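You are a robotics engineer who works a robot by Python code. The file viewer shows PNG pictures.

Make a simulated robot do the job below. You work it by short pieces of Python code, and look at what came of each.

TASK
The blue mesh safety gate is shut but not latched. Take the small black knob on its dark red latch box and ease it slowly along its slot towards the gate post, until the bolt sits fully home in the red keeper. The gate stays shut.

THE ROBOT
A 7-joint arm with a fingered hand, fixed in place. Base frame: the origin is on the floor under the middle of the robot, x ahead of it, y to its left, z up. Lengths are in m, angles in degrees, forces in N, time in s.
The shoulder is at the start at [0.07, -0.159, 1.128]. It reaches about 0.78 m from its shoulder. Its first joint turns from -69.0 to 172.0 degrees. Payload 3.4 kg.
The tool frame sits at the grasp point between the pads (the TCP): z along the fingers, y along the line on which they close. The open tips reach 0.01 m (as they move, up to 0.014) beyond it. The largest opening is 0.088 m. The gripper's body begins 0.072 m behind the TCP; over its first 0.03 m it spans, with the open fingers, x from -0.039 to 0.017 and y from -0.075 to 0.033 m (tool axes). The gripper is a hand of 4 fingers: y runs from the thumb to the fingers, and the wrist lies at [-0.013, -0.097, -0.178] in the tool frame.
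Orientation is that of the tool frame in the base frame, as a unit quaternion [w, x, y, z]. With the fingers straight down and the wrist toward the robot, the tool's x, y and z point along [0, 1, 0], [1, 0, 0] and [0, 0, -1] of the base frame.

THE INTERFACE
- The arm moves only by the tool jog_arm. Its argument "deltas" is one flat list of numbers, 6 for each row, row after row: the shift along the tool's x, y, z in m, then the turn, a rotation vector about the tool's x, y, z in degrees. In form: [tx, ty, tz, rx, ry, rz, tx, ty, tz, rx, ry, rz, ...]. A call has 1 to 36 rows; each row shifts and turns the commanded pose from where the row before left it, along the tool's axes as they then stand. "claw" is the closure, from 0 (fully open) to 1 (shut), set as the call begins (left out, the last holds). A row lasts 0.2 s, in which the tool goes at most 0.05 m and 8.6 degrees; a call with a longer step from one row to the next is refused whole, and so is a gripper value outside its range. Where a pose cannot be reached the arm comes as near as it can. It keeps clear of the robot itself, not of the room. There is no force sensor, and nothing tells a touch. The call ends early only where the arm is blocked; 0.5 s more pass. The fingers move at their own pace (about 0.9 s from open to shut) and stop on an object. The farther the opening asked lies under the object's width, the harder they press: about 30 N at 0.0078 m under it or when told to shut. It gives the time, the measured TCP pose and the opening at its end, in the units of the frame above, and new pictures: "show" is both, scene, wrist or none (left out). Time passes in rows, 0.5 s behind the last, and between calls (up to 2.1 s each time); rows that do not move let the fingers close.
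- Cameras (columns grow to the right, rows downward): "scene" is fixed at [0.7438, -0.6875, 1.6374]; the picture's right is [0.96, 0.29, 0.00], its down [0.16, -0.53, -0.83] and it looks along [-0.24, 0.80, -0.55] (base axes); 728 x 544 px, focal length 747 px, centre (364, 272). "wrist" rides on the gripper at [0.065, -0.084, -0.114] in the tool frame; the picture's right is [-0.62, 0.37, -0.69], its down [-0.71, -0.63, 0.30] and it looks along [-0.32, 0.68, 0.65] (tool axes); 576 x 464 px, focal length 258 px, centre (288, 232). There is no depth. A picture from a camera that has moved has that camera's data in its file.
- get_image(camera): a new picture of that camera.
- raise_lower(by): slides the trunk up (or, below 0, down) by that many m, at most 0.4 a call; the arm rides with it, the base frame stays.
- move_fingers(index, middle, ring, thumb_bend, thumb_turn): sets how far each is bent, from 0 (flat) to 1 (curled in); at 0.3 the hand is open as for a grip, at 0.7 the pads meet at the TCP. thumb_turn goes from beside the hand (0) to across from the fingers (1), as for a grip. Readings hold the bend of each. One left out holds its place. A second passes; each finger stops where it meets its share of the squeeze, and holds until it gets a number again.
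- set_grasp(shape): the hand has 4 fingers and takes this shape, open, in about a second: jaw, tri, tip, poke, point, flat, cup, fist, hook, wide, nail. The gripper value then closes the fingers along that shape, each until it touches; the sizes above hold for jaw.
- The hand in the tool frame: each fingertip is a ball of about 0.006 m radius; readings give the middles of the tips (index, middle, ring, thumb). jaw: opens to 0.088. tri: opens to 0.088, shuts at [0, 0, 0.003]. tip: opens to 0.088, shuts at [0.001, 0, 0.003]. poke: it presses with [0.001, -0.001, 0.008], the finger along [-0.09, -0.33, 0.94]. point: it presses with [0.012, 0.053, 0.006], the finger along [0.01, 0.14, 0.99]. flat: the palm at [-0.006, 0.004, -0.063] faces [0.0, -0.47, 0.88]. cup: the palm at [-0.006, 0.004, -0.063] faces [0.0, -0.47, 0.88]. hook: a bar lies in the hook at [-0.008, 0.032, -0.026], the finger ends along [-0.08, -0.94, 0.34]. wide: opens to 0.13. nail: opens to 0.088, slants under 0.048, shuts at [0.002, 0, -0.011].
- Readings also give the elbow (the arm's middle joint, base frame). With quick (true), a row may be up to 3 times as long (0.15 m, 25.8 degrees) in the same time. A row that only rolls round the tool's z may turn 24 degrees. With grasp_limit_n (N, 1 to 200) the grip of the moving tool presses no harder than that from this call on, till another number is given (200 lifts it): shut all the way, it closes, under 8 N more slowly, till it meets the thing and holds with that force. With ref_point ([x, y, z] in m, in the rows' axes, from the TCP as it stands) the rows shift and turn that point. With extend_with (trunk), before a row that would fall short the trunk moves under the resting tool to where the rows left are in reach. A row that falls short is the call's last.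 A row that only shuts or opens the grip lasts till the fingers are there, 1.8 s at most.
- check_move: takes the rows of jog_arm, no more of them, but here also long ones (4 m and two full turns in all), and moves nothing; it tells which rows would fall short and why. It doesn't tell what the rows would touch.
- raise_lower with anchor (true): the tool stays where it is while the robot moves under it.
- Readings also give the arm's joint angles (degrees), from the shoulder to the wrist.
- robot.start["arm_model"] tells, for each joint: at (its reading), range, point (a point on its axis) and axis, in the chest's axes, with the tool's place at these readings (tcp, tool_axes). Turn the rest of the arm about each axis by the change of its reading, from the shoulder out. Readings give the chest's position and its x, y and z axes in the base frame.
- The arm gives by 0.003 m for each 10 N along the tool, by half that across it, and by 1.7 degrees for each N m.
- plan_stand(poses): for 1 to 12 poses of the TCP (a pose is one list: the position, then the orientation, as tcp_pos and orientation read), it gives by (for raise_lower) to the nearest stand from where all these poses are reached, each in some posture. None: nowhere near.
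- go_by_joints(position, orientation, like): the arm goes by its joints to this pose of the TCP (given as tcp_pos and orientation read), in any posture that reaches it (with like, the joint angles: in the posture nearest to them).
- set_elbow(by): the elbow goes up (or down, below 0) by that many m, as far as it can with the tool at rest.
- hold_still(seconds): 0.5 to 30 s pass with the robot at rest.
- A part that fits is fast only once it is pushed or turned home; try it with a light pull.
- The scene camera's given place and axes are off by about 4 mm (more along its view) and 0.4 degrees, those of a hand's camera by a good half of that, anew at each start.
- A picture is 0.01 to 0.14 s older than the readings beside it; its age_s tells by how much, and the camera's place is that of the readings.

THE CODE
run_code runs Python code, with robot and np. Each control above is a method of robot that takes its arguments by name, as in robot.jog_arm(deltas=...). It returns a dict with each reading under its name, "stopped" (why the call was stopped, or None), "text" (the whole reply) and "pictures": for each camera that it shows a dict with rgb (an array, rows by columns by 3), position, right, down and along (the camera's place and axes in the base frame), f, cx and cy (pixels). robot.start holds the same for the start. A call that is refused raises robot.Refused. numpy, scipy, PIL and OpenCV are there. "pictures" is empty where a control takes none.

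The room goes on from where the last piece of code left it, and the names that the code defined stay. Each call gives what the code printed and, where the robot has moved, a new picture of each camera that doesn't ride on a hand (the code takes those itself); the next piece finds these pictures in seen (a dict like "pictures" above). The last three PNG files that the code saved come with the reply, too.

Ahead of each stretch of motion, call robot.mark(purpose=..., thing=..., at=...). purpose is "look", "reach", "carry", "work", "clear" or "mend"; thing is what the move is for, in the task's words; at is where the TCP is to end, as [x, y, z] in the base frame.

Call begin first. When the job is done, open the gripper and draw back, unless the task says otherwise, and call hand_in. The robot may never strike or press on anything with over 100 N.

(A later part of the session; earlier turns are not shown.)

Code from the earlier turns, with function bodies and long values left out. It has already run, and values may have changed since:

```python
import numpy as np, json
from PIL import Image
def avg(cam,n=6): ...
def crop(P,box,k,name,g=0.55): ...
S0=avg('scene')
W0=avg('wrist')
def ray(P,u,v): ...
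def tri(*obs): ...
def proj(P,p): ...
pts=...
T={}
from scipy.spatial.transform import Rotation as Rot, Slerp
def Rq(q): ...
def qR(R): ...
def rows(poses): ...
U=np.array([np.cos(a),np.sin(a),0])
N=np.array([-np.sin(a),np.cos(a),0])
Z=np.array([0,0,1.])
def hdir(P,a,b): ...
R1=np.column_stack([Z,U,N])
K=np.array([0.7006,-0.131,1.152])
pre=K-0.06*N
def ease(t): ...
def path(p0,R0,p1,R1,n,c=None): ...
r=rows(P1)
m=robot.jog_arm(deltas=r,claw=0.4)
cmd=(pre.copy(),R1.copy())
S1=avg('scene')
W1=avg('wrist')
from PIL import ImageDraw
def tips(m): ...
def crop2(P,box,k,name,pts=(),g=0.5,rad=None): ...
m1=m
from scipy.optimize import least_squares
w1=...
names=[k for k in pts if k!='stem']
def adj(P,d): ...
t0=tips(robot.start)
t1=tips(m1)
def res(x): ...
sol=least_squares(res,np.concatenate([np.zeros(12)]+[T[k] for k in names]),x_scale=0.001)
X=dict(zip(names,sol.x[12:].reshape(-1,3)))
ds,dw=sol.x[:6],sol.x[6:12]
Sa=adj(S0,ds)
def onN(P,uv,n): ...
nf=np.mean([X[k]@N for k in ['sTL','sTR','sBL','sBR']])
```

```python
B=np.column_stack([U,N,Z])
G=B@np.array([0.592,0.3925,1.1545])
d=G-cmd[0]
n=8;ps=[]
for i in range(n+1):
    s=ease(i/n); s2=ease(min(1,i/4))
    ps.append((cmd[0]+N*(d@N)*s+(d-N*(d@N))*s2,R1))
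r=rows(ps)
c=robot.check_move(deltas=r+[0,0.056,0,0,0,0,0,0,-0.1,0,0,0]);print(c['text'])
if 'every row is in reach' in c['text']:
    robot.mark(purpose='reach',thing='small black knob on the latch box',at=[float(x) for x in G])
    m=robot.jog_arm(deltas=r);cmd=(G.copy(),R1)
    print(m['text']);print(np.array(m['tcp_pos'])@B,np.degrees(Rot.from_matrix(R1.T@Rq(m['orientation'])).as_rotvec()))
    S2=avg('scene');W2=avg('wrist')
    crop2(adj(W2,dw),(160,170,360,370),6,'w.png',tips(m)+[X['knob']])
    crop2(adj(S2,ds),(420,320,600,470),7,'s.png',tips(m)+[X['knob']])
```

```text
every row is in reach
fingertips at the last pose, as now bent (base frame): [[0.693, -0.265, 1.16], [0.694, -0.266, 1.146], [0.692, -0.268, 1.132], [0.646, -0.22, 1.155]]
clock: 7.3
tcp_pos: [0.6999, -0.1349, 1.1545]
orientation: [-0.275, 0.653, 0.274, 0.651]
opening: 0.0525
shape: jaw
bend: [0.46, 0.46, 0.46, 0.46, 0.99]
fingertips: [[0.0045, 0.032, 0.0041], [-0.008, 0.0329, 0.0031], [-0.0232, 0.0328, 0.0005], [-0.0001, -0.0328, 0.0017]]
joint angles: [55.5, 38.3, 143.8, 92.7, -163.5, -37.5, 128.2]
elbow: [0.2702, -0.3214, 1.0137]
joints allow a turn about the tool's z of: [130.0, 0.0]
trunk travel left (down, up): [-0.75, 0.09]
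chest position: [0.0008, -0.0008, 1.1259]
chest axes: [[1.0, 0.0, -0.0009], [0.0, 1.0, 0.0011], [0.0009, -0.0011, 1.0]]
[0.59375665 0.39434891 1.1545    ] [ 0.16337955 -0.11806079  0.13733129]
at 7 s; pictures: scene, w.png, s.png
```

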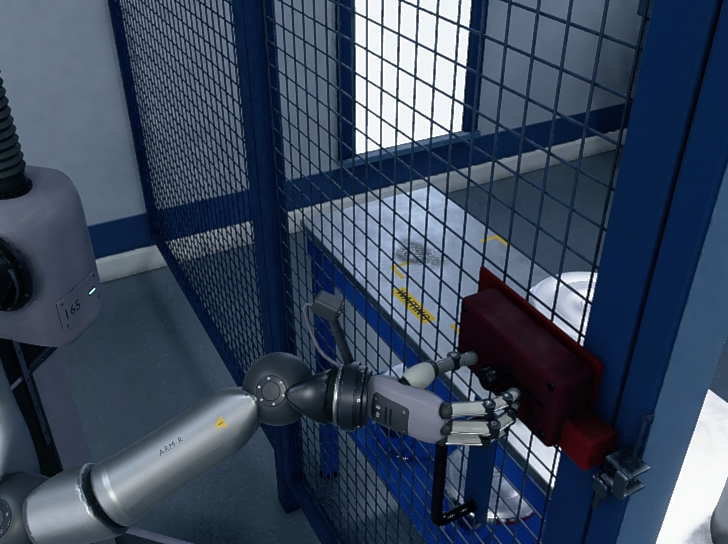

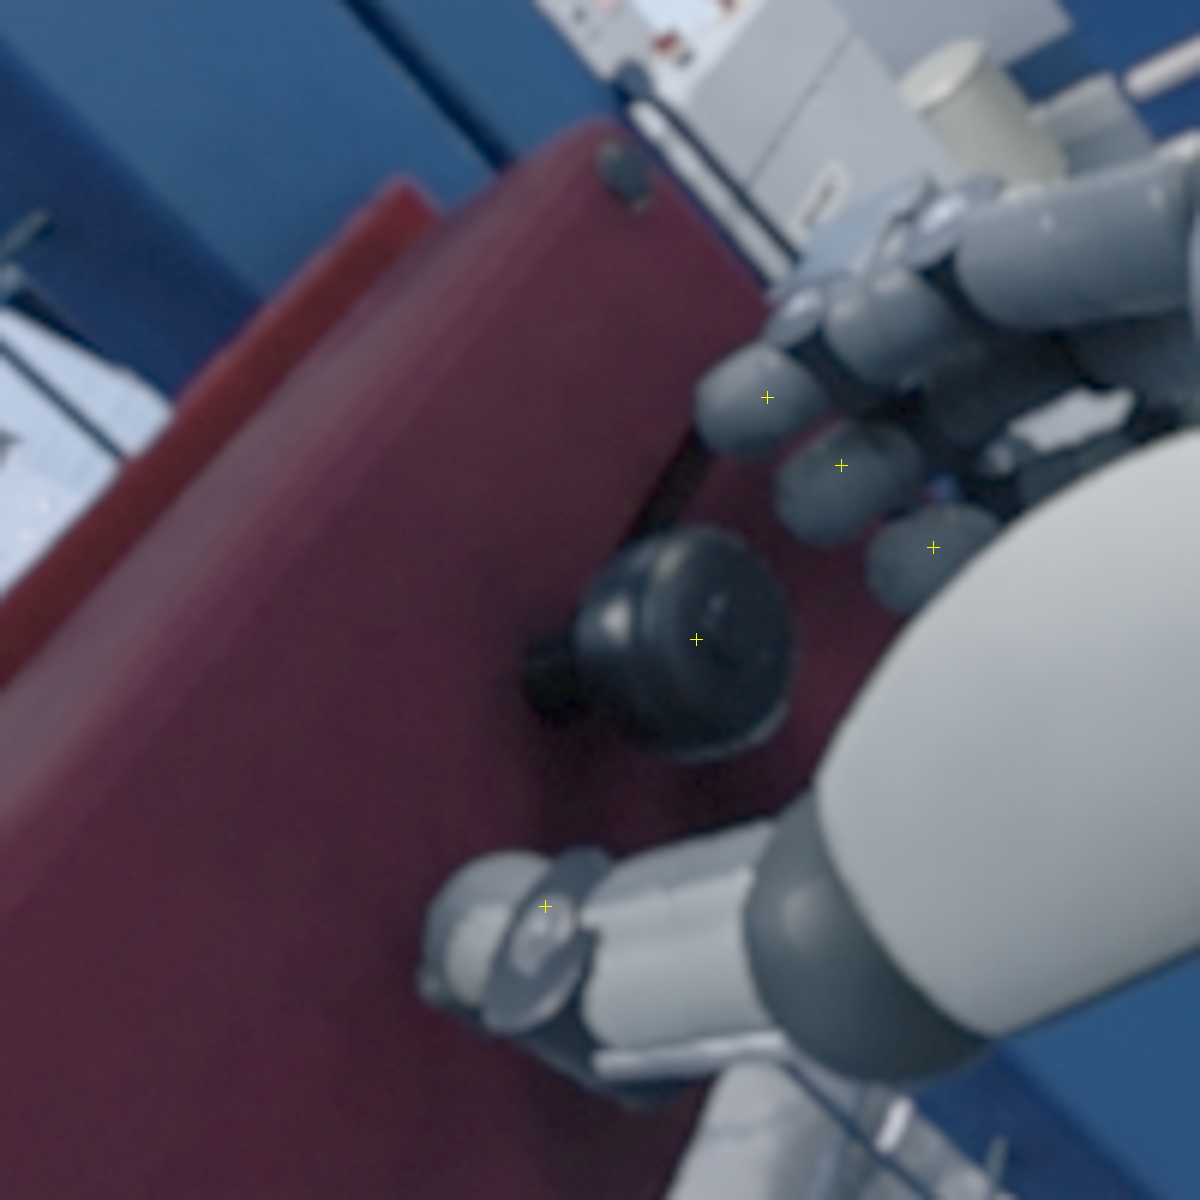

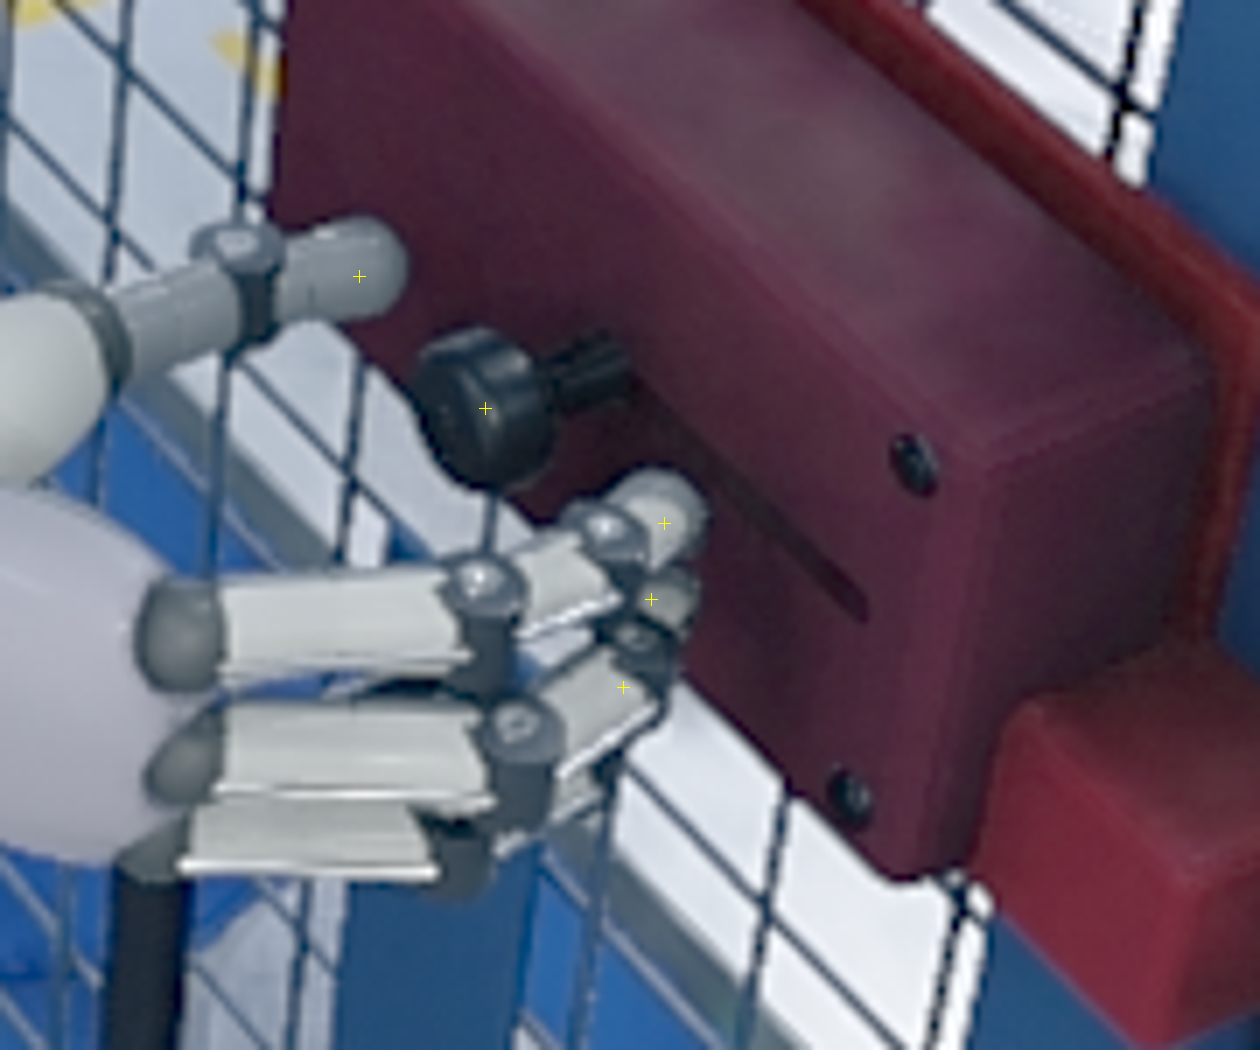

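```python
robot.mark(purpose='reach',thing='small black knob on the latch box',at=[float(x) for x in G])
m=robot.jog_arm(deltas=[0,0,0,0,0,0],claw=1,grasp_limit_n=15)
print(m['text']);print(np.array(m['tcp_pos'])@B,np.degrees(Rot.from_matrix(R1.T@Rq(m['orientation'])).as_rotvec()))
m3=m
S3=avg('scene');W3=avg('wrist')
crop2(adj(W3,dw),(160,170,360,370),6,'w.png',tips(m)+[X['knob']])
crop2(adj(S3,ds),(420,320,600,470),7,'s.png',tips(m)+[X['knob']])
```

```text
clock: 9.7
tcp_pos: [0.6974, -0.1338, 1.1552]
orientation: [-0.274, 0.652, 0.274, 0.651]
opening: 0.0123
shape: jaw
bend: [0.7, 0.7, 0.7, 0.63, 1.0]
fingertips: [[0.0045, 0.0063, 0.0015], [-0.0088, 0.007, 0.0016], [-0.0228, 0.006, -0.0006], [0.0011, -0.0086, 0.0013]]
joint angles: [55.4, 38.4, 143.9, 92.9, -163.7, -37.7, 128.3]
elbow: [0.2702, -0.3214, 1.0137]
joints allow a turn about the tool's z of: [130.0, 0.0]
trunk travel left (down, up): [-0.75, 0.09]
chest position: [-0.0007, -0.0023, 1.1265]
chest axes: [[1.0, 0.0, 0.0002], [0.0, 1.0, 0.001], [-0.0002, -0.001, 1.0]]
[0.59120252 0.39338121 1.1552    ] [ 0.12012057 -0.07475981  0.03134939]
at 10 s; pictures: scene, w.png, s.png
```

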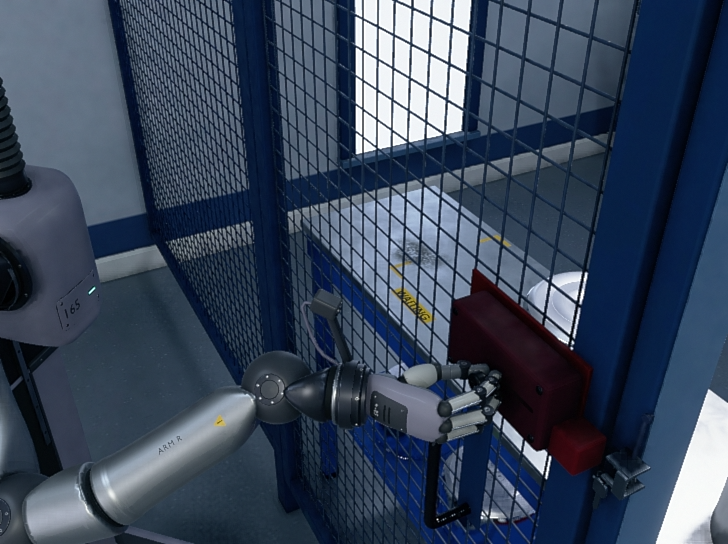

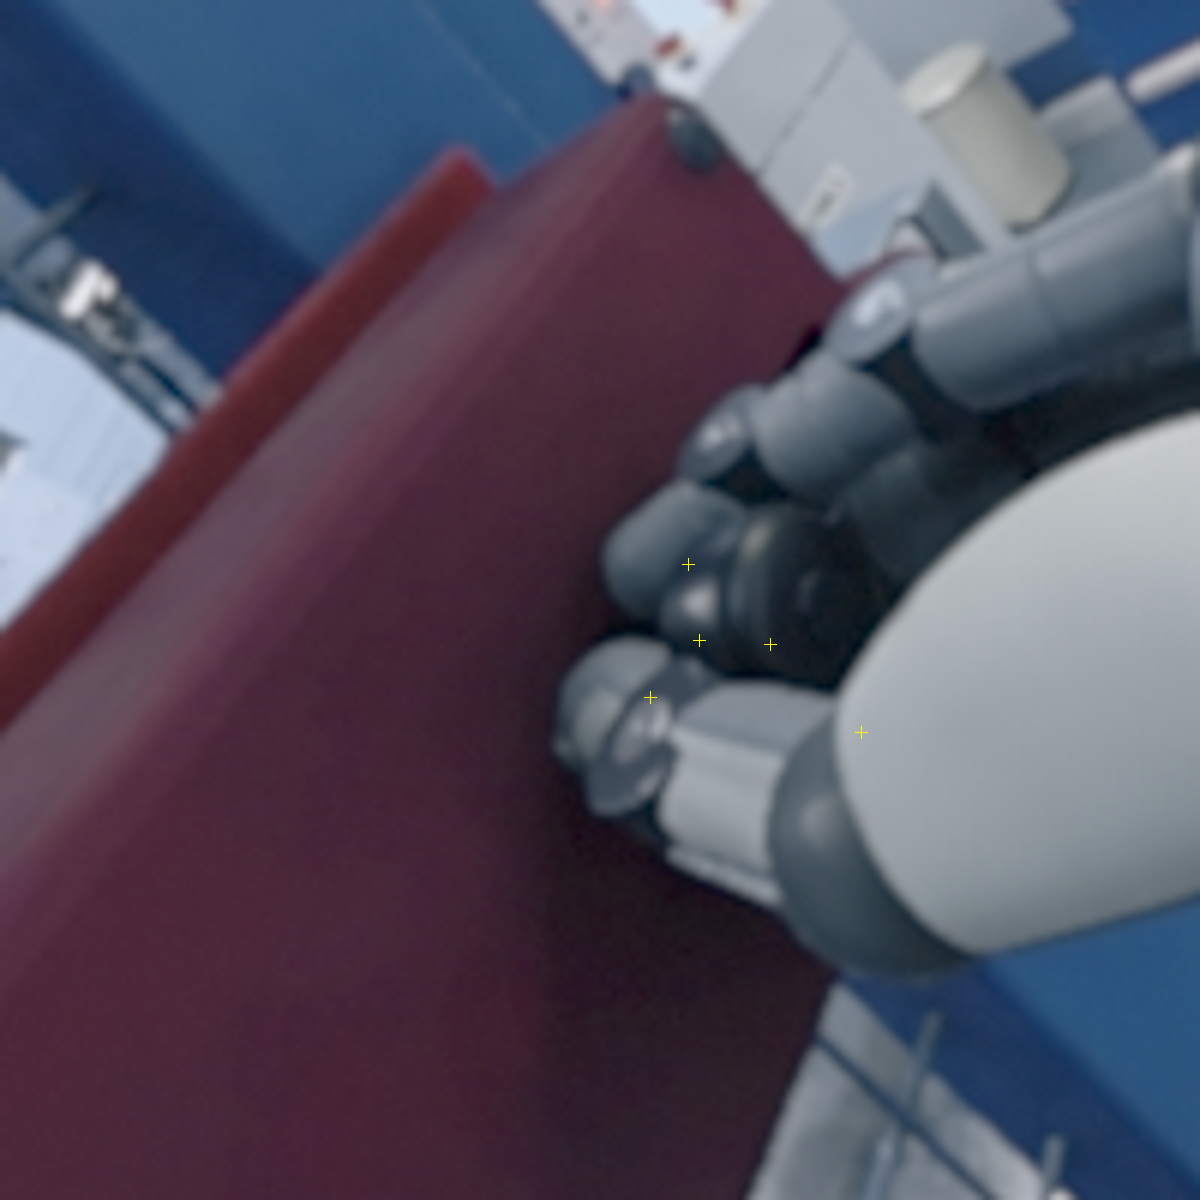

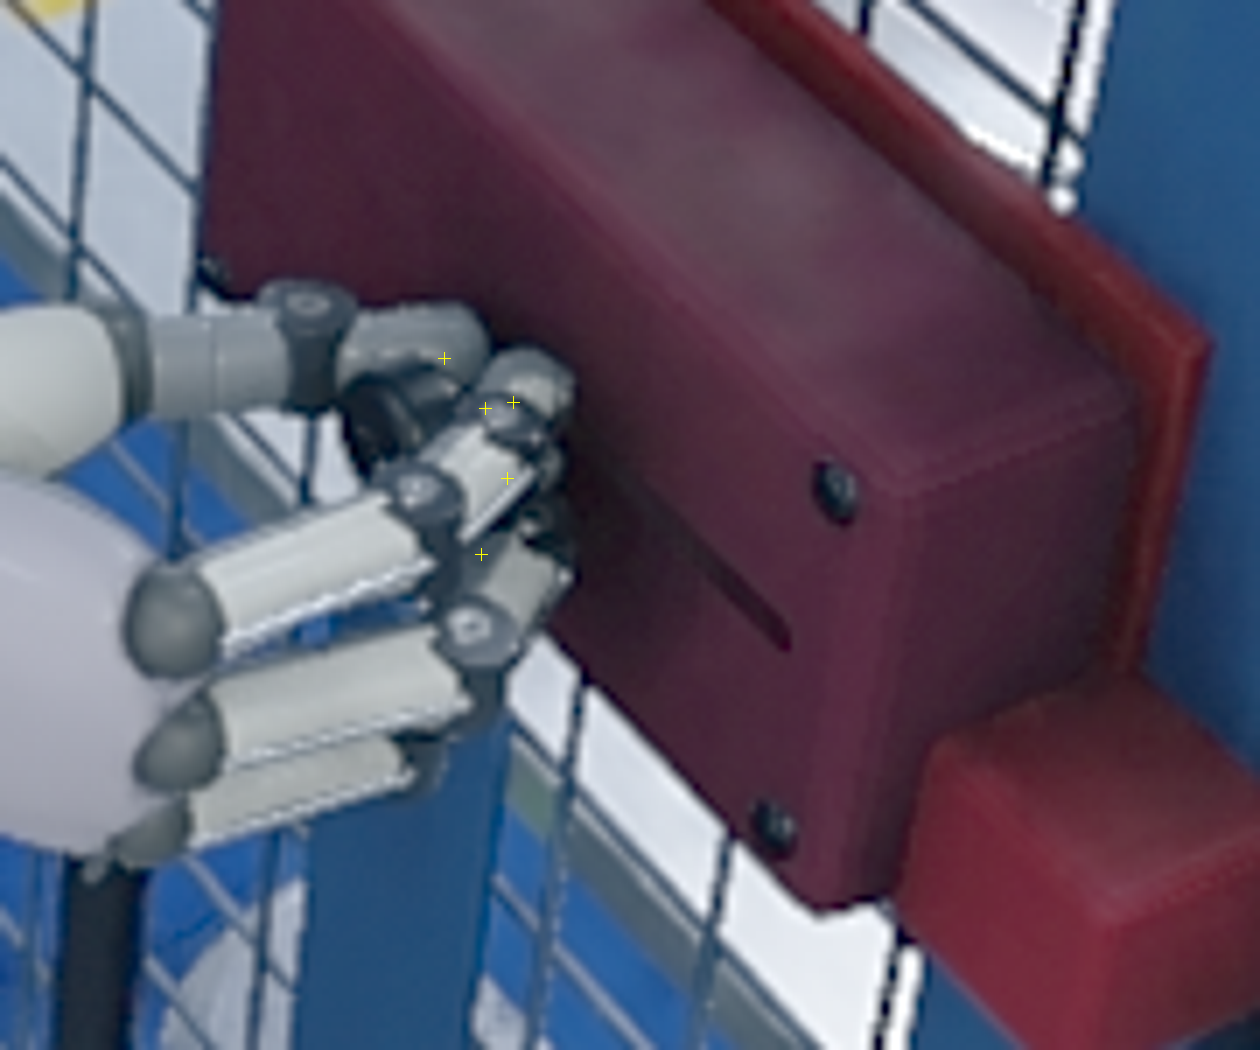

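```python
import cv2
def shift(A,Bp,c,h=9,s=22):
    a=(np.clip(A['rgb'],0,255)/255.)**0.5;b=(np.clip(Bp['rgb'],0,255)/255.)**0.5
    u,v=int(c[0]),int(c[1]);t=a[v-h:v+h,u-h:u+h].astype(np.float32);w=b[v-h-s:v+h+s,u-h-s:u+h+s].astype(np.float32)
    k=8;t=cv2.resize(t,None,fx=k,fy=k,interpolation=cv2.INTER_CUBIC);w=cv2.resize(w,None,fx=k,fy=k,interpolation=cv2.INTER_CUBIC)
    M=cv2.matchTemplate(w,t,cv2.TM_CCOEFF_NORMED);_,mx,_,l=cv2.minMaxLoc(M);return np.array(l)/k-s,round(mx,2)
def gate(Sx):
    for k in ['sTR','sBR','plTR','plTL']:
        sh,q=shift(S0,Sx,pts[k][0]);J=(proj(Sa,X[k]+0.001*N)-proj(Sa,X[k]))
        print(k,sh,q,'dN mm',round(sh@J/(J@J),2),'resid',(sh-J*(sh@J/(J@J))).round(2))
gate(S3)
print('red',shift(S0,S3,(590,445),h=14),'grey',shift(S0,S3,(628,475),h=14))
crop2(S3,(520,340,700,520),6,'s.png');crop2(S0,(520,340,700,520),6,'s2.png')
crop2(W3,(0,0,576,464),2,'w.png')
```

```text
sTR [-11.625   4.125] 0.9 dN mm -13.05 resid [-0.27 -0.64]
sBR [-8.375  6.625] 0.96 dN mm -11.32 resid [1.07 2.38]
plTR [-10.75   4.25] 0.99 dN mm -12.76 resid [-0.1  -0.23]
plTL [-7.125  2.5  ] 0.97 dN mm -9.5 resid [0.06 0.18]
red (array([-10.375,   5.125]), 0.9) grey (array([0., 0.]), 1.0)
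at 10 s; pictures: s.png, s2.png, w.png
```

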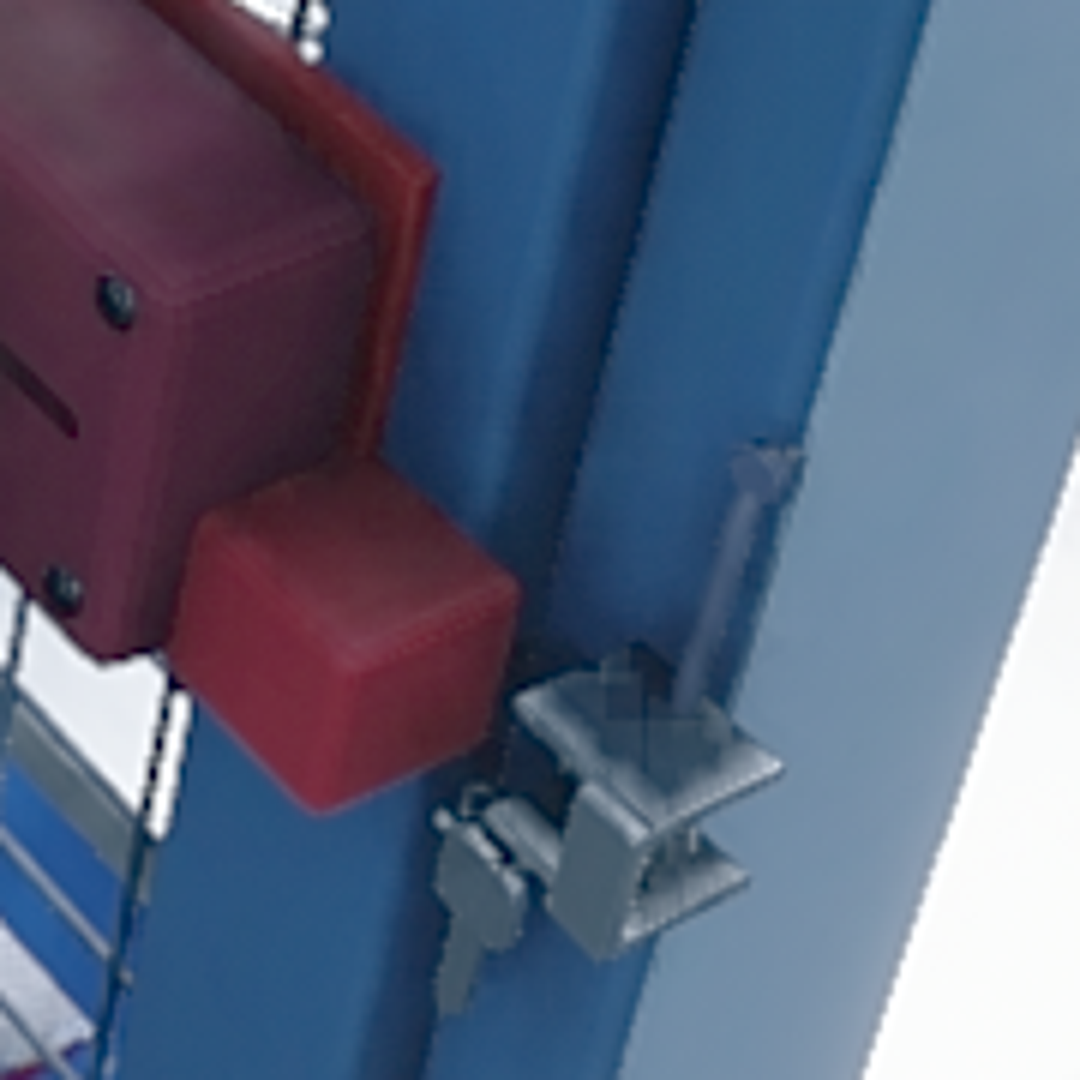

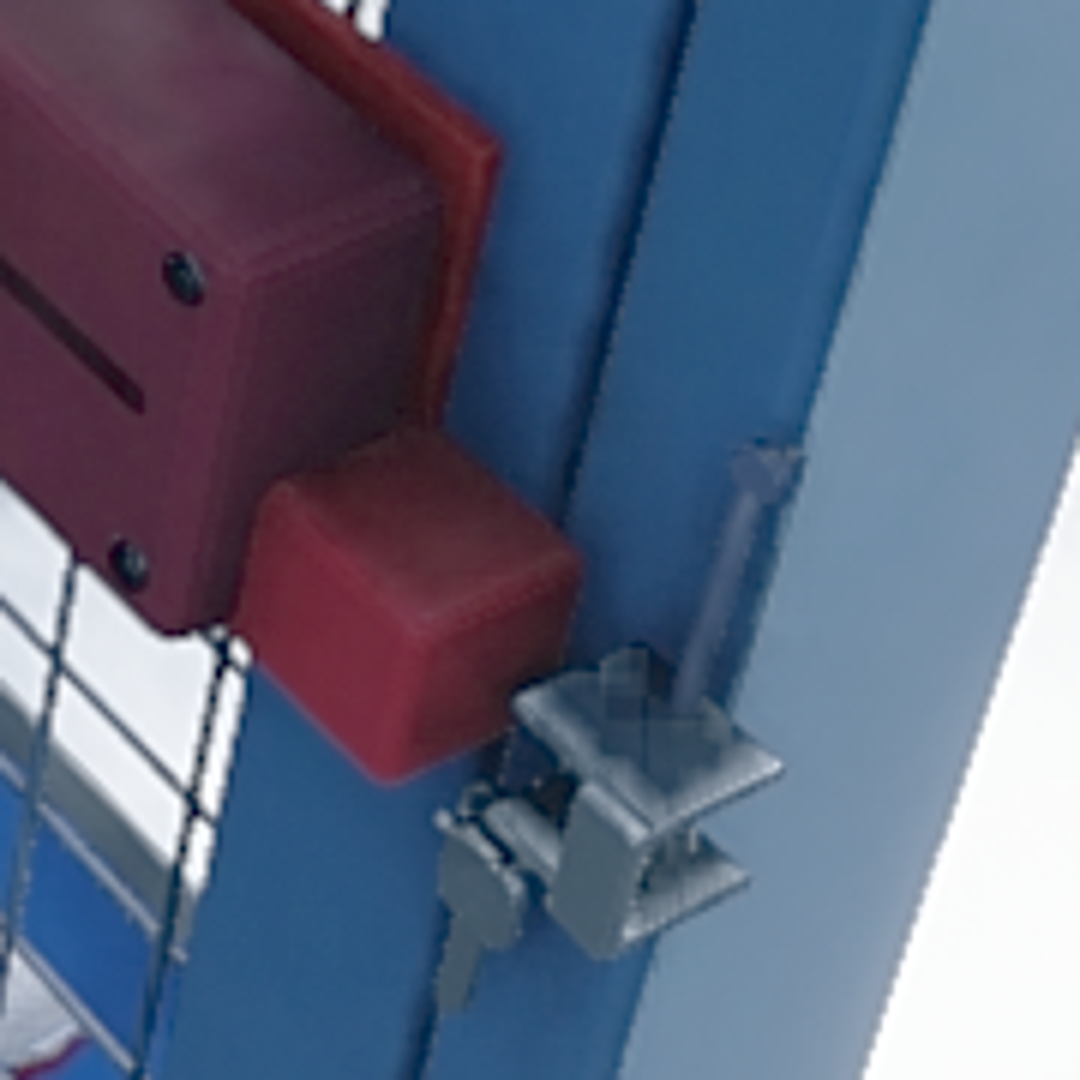

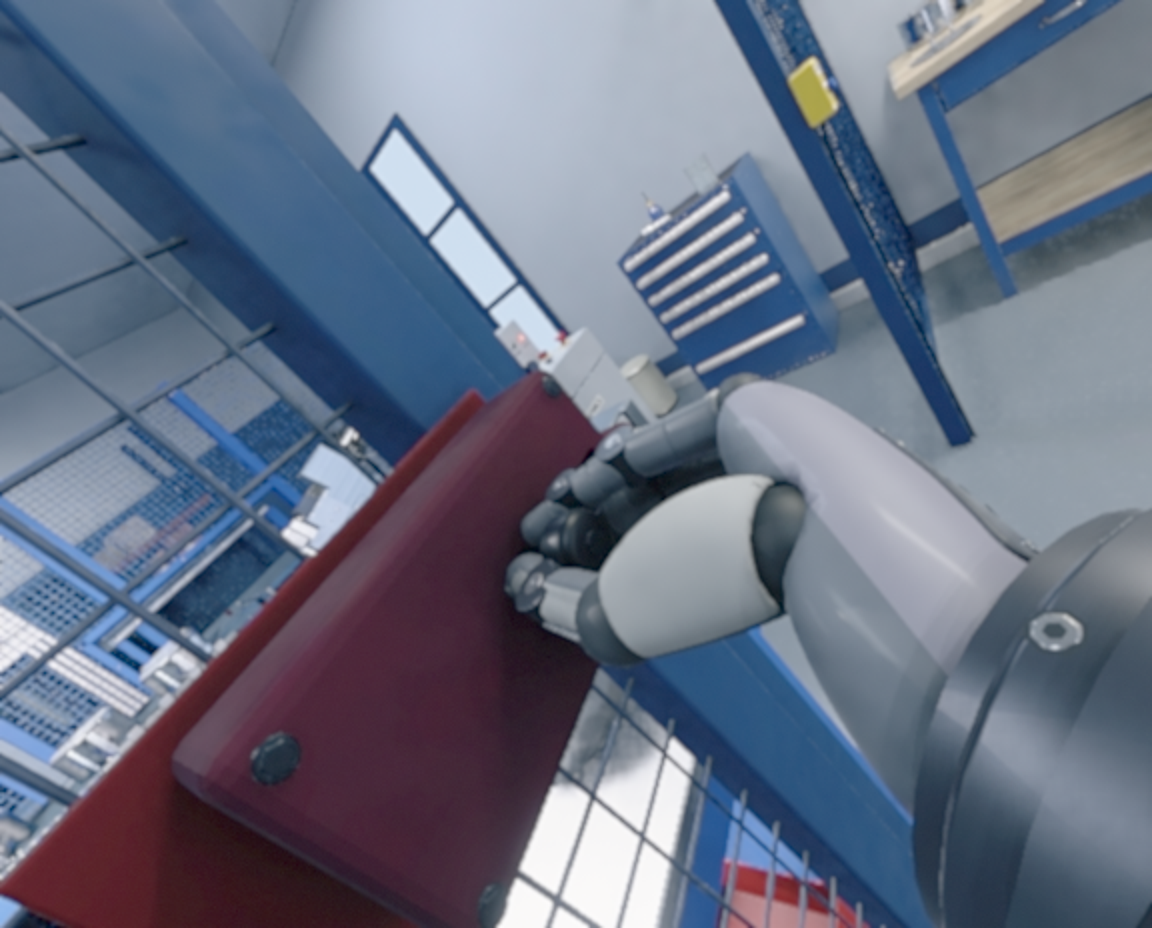

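```python
G2=cmd[0]+0.0115*N
r=rows(path(cmd[0],R1,G2,R1,6))
robot.mark(purpose='mend',thing='blue mesh safety gate (back to shut)',at=[float(x) for x in G2])
m=robot.jog_arm(deltas=r);cmd=(G2.copy(),R1)
def rep(m):
    print(m['stopped'],'UNZ',(np.array(m['tcp_pos'])@B).round(4),'cmd',(cmd[0]@B).round(4),np.degrees(Rot.from_matrix(R1.T@Rq(m['orientation'])).as_rotvec()).round(2),m['opening'],m['bend'],m['fingertips'],m['joint angles'])
rep(m)
S4=avg('scene');W4=avg('wrist');gate(S4)
crop2(W4,(160,170,360,370),6,'w.png')
crop2(S4,(420,320,660,500),5,'s.png')
```

```text
None UNZ [0.5922 0.4043 1.1553] cmd [0.592  0.404  1.1545] [-0.06 -0.06 -0.15] 0.009 [0.7, 0.71, 0.71, 0.65, 1.0] [[0.0051, 0.0073, 0.003], [-0.0086, 0.0059, 0.0019], [-0.0224, 0.0043, -0.0005], [0.0011, -0.0086, 0.0013]] [55.0, 34.4, 146.3, 90.7, -164.2, -38.3, 124.7]
sTR [-1.     0.125] 0.91 dN mm -1.03 resid [-0.11 -0.25]
sBR [-0.625  0.375] 0.99 dN mm -0.79 resid [0.04 0.08]
plTR [-0.625  0.375] 1.0 dN mm -0.8 resid [0.04 0.1 ]
plTL [-0.5    0.125] 0.99 dN mm -0.65 resid [-0.01 -0.03]
at 11 s; pictures: scene, w.png, s.png
```

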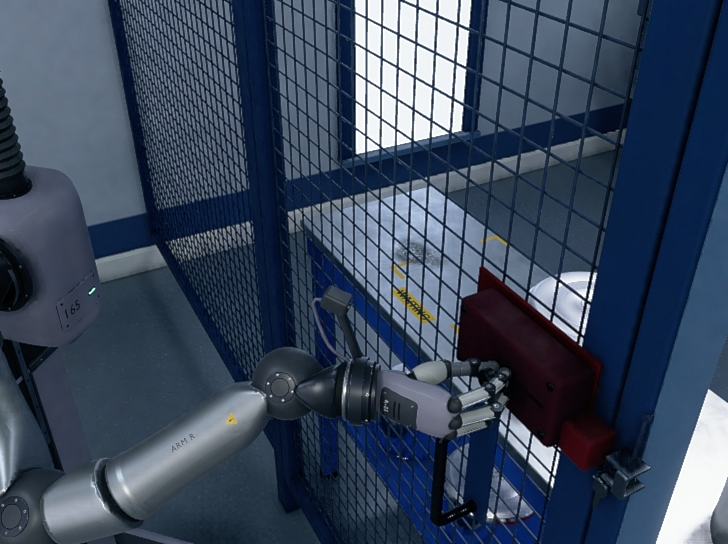

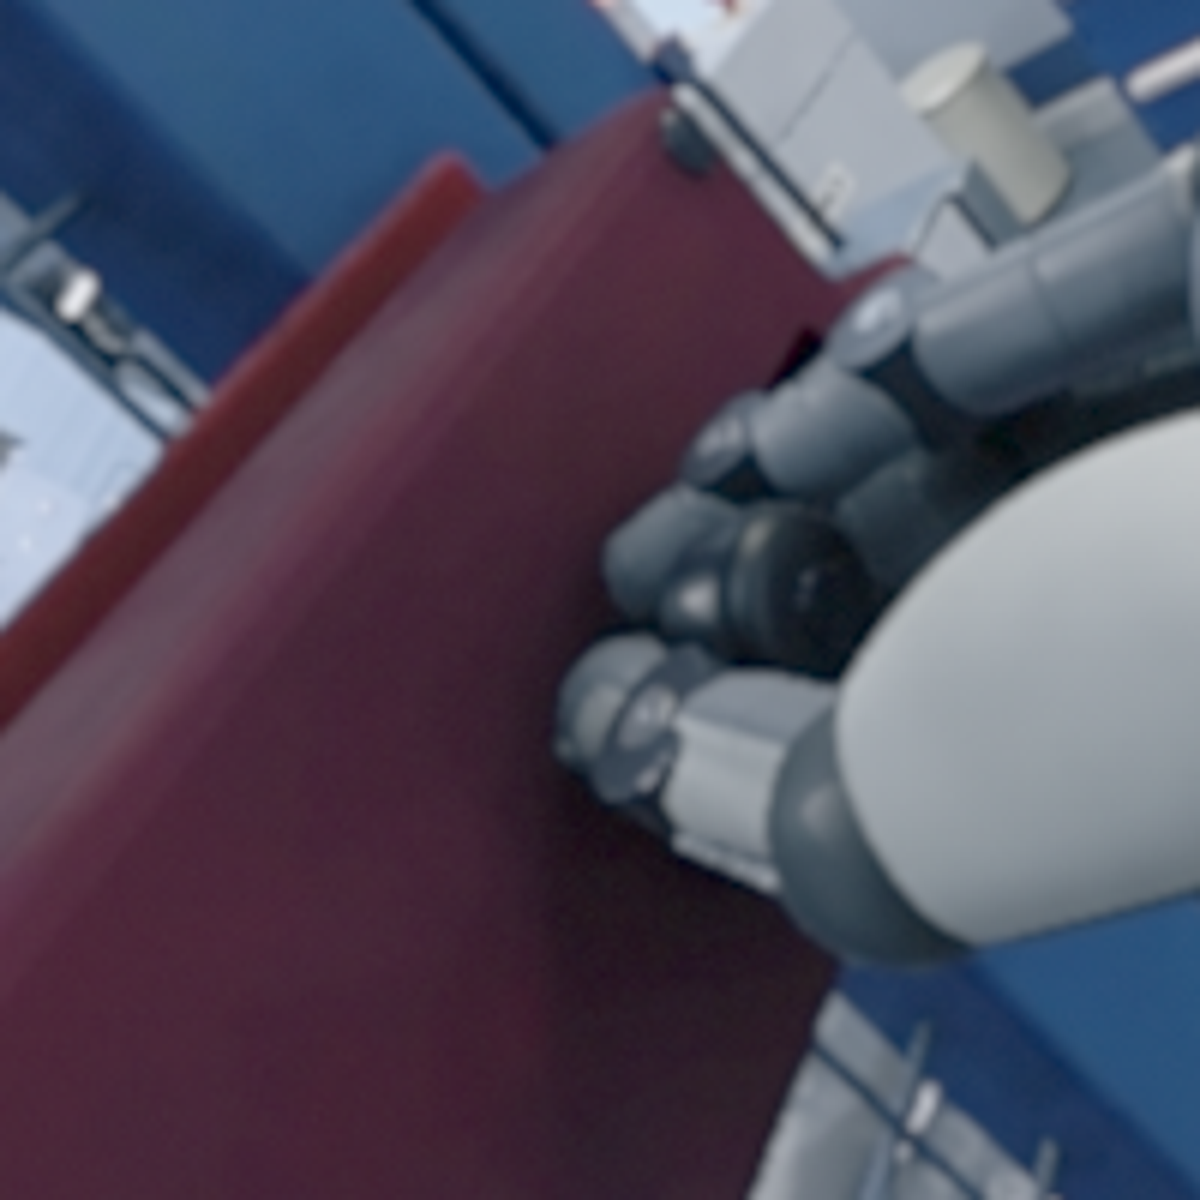

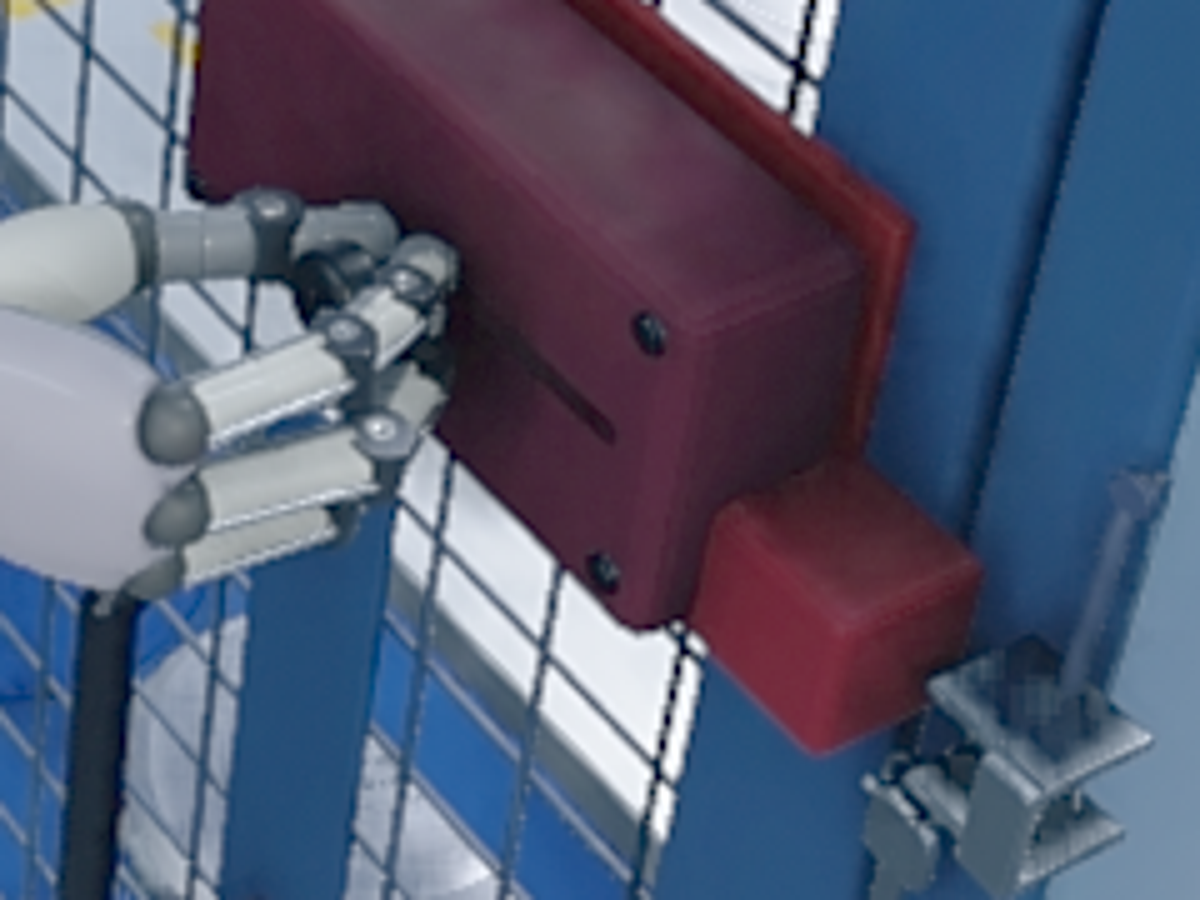

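```python
robot.mark(purpose='work',thing='small black knob: slide along its slot towards the gate post',at=[float(x) for x in cmd[0]+0.05*U+0.0008*N])
du=np.array([0.4,0.9,1.4]+[1.6]*9+[1.3,0.8])*1e-3
dn=np.zeros(len(du));dn[:3]=0.0008/3
r=[]
for a_,b_ in zip(du,dn): r+=[0,float(a_),float(b_),0,0,0]
m=robot.jog_arm(deltas=r);cmd=(cmd[0]+du.sum()*U+dn.sum()*N,R1)
rep(m)
S5=avg('scene');W5=avg('wrist');gate(S5)
crop2(W5,(130,160,370,400),5,'w.png')
crop2(S5,(420,320,660,500),5,'s.png')
```

```text
None UNZ [0.6099 0.4057 1.156 ] cmd [0.6112 0.4048 1.1545] [ 0.09 -0.15  0.06] 0.009 [0.71, 0.71, 0.71, 0.65, 1.0] [[0.0063, 0.0059, 0.0017], [-0.009, 0.005, 0.0012], [-0.0224, 0.0043, -0.0005], [0.0011, -0.0086, 0.0013]] [61.7, 39.2, 136.0, 86.0, -163.7, -33.1, 133.0]
sTR [0. 0.] 0.98 dN mm 0.0 resid [0. 0.]
sBR [0. 0.] 0.99 dN mm 0.0 resid [0. 0.]
plTR [0. 0.] 1.0 dN mm 0.0 resid [0. 0.]
plTL [0. 0.] 1.0 dN mm 0.0 resid [0. 0.]
at 15 s; pictures: scene, w.png, s.png
```

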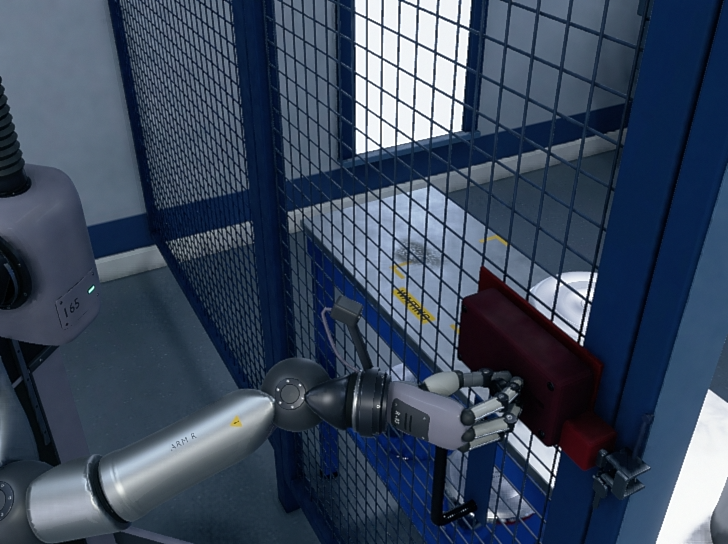

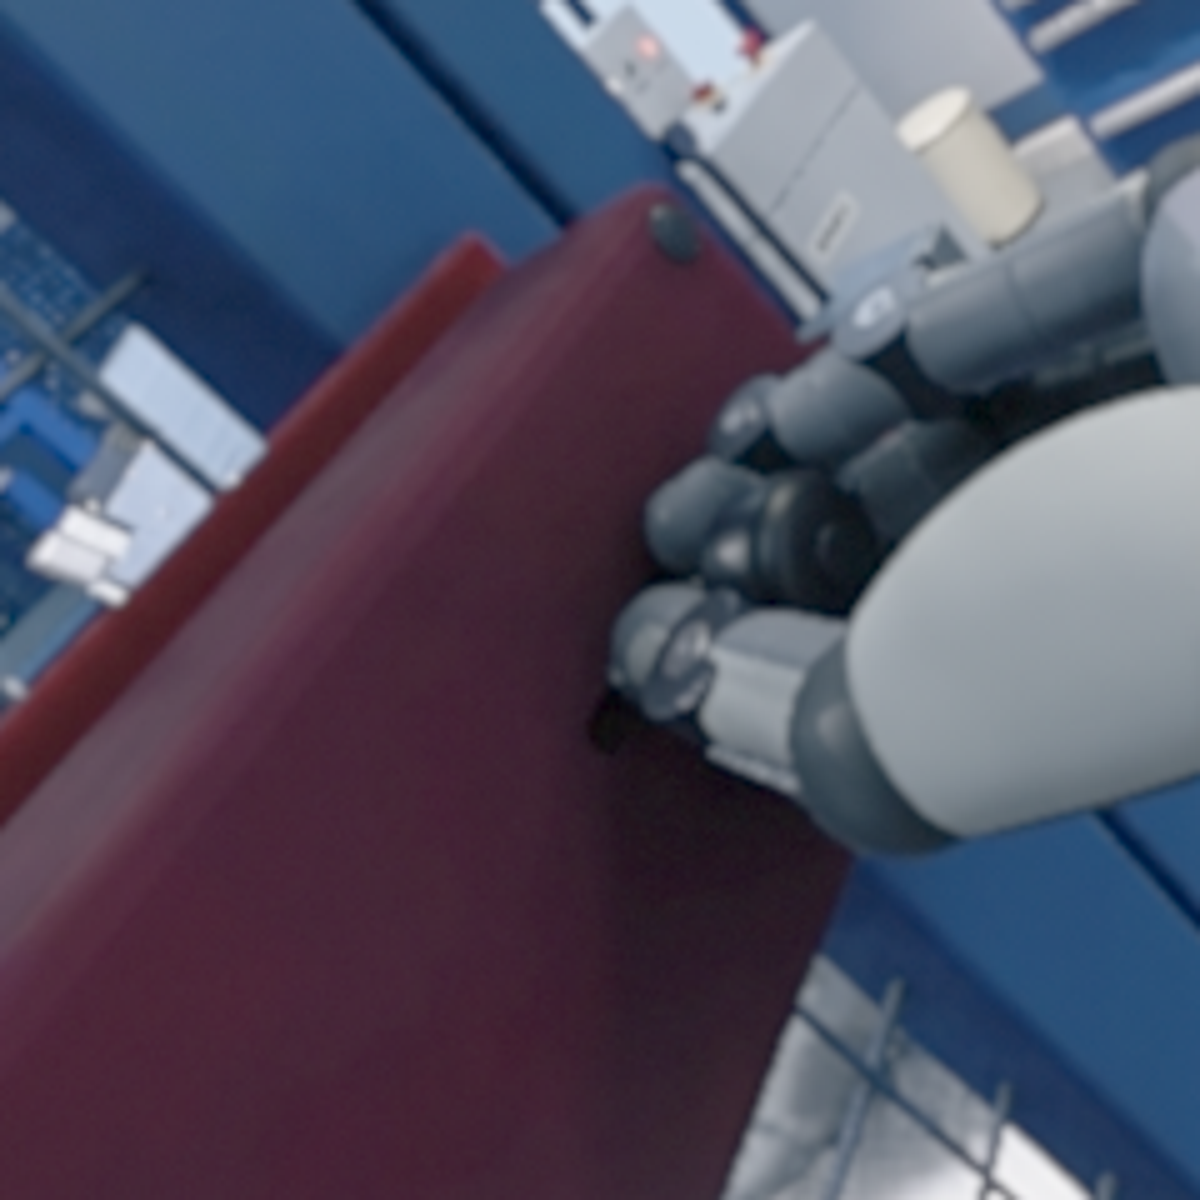

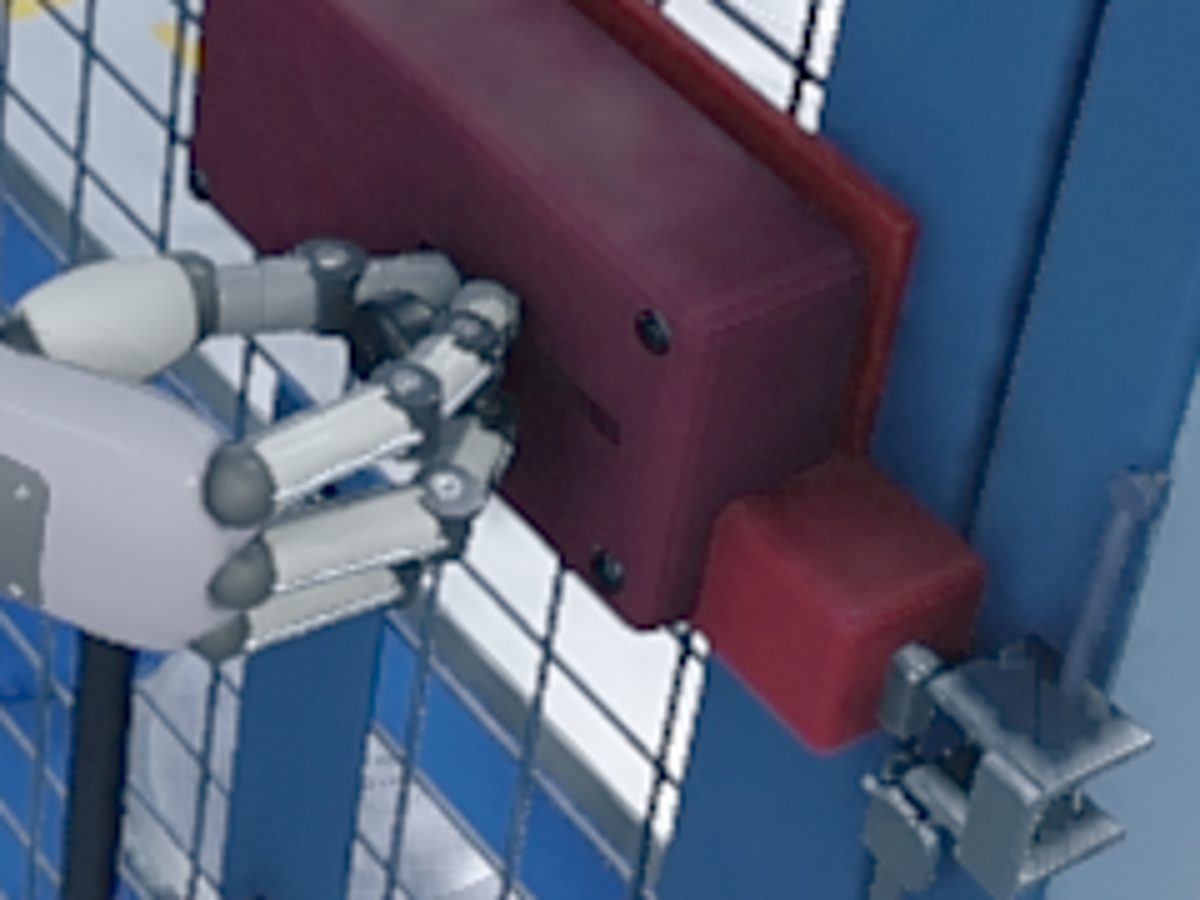

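```python
print('slot start',onN(Sa,(420+424/5,320+244/5),nf),'wrist',onN(adj(W5,dw),(130+597/5,160+745/5),nf))
du=np.array([0.5,1.1]+[1.6]*16+[1.1,0.6])*1e-3
r=[]
for a_ in du: r+=[0,float(a_),0,0,0,0]
m=robot.jog_arm(deltas=r);cmd=(cmd[0]+du.sum()*U,R1)
rep(m)
S6=avg('scene');W6=avg('wrist');gate(S6)
crop2(W6,(130,160,370,400),5,'w.png')
crop2(S6,(460,340,680,520),6,'s.png')
```

```text
slot start [0.58884175 0.41574951 1.15519726] wrist [0.58771938 0.41574951 1.15404323]
None UNZ [0.6381 0.4051 1.1555] cmd [0.6401 0.4048 1.1545] [-0.09 -0.22  0.09] 0.0093 [0.7, 0.71, 0.71, 0.64, 1.0] [[0.0063, 0.0059, 0.0017], [-0.0077, 0.0046, 0.0009], [-0.0224, 0.0043, -0.0005], [0.0006, -0.01, 0.0009]] [67.6, 40.5, 129.5, 78.3, -159.6, -27.3, 133.5]
sTR [0. 0.] 0.93 dN mm 0.0 resid [0. 0.]
sBR [5.    4.875] 0.81 dN mm 2.8 resid [2.66 5.93]
plTR [0. 0.] 1.0 dN mm 0.0 resid [0. 0.]
plTL [0. 0.] 1.0 dN mm 0.0 resid [0. 0.]
at 19 s; pictures: scene, w.png, s.png
```

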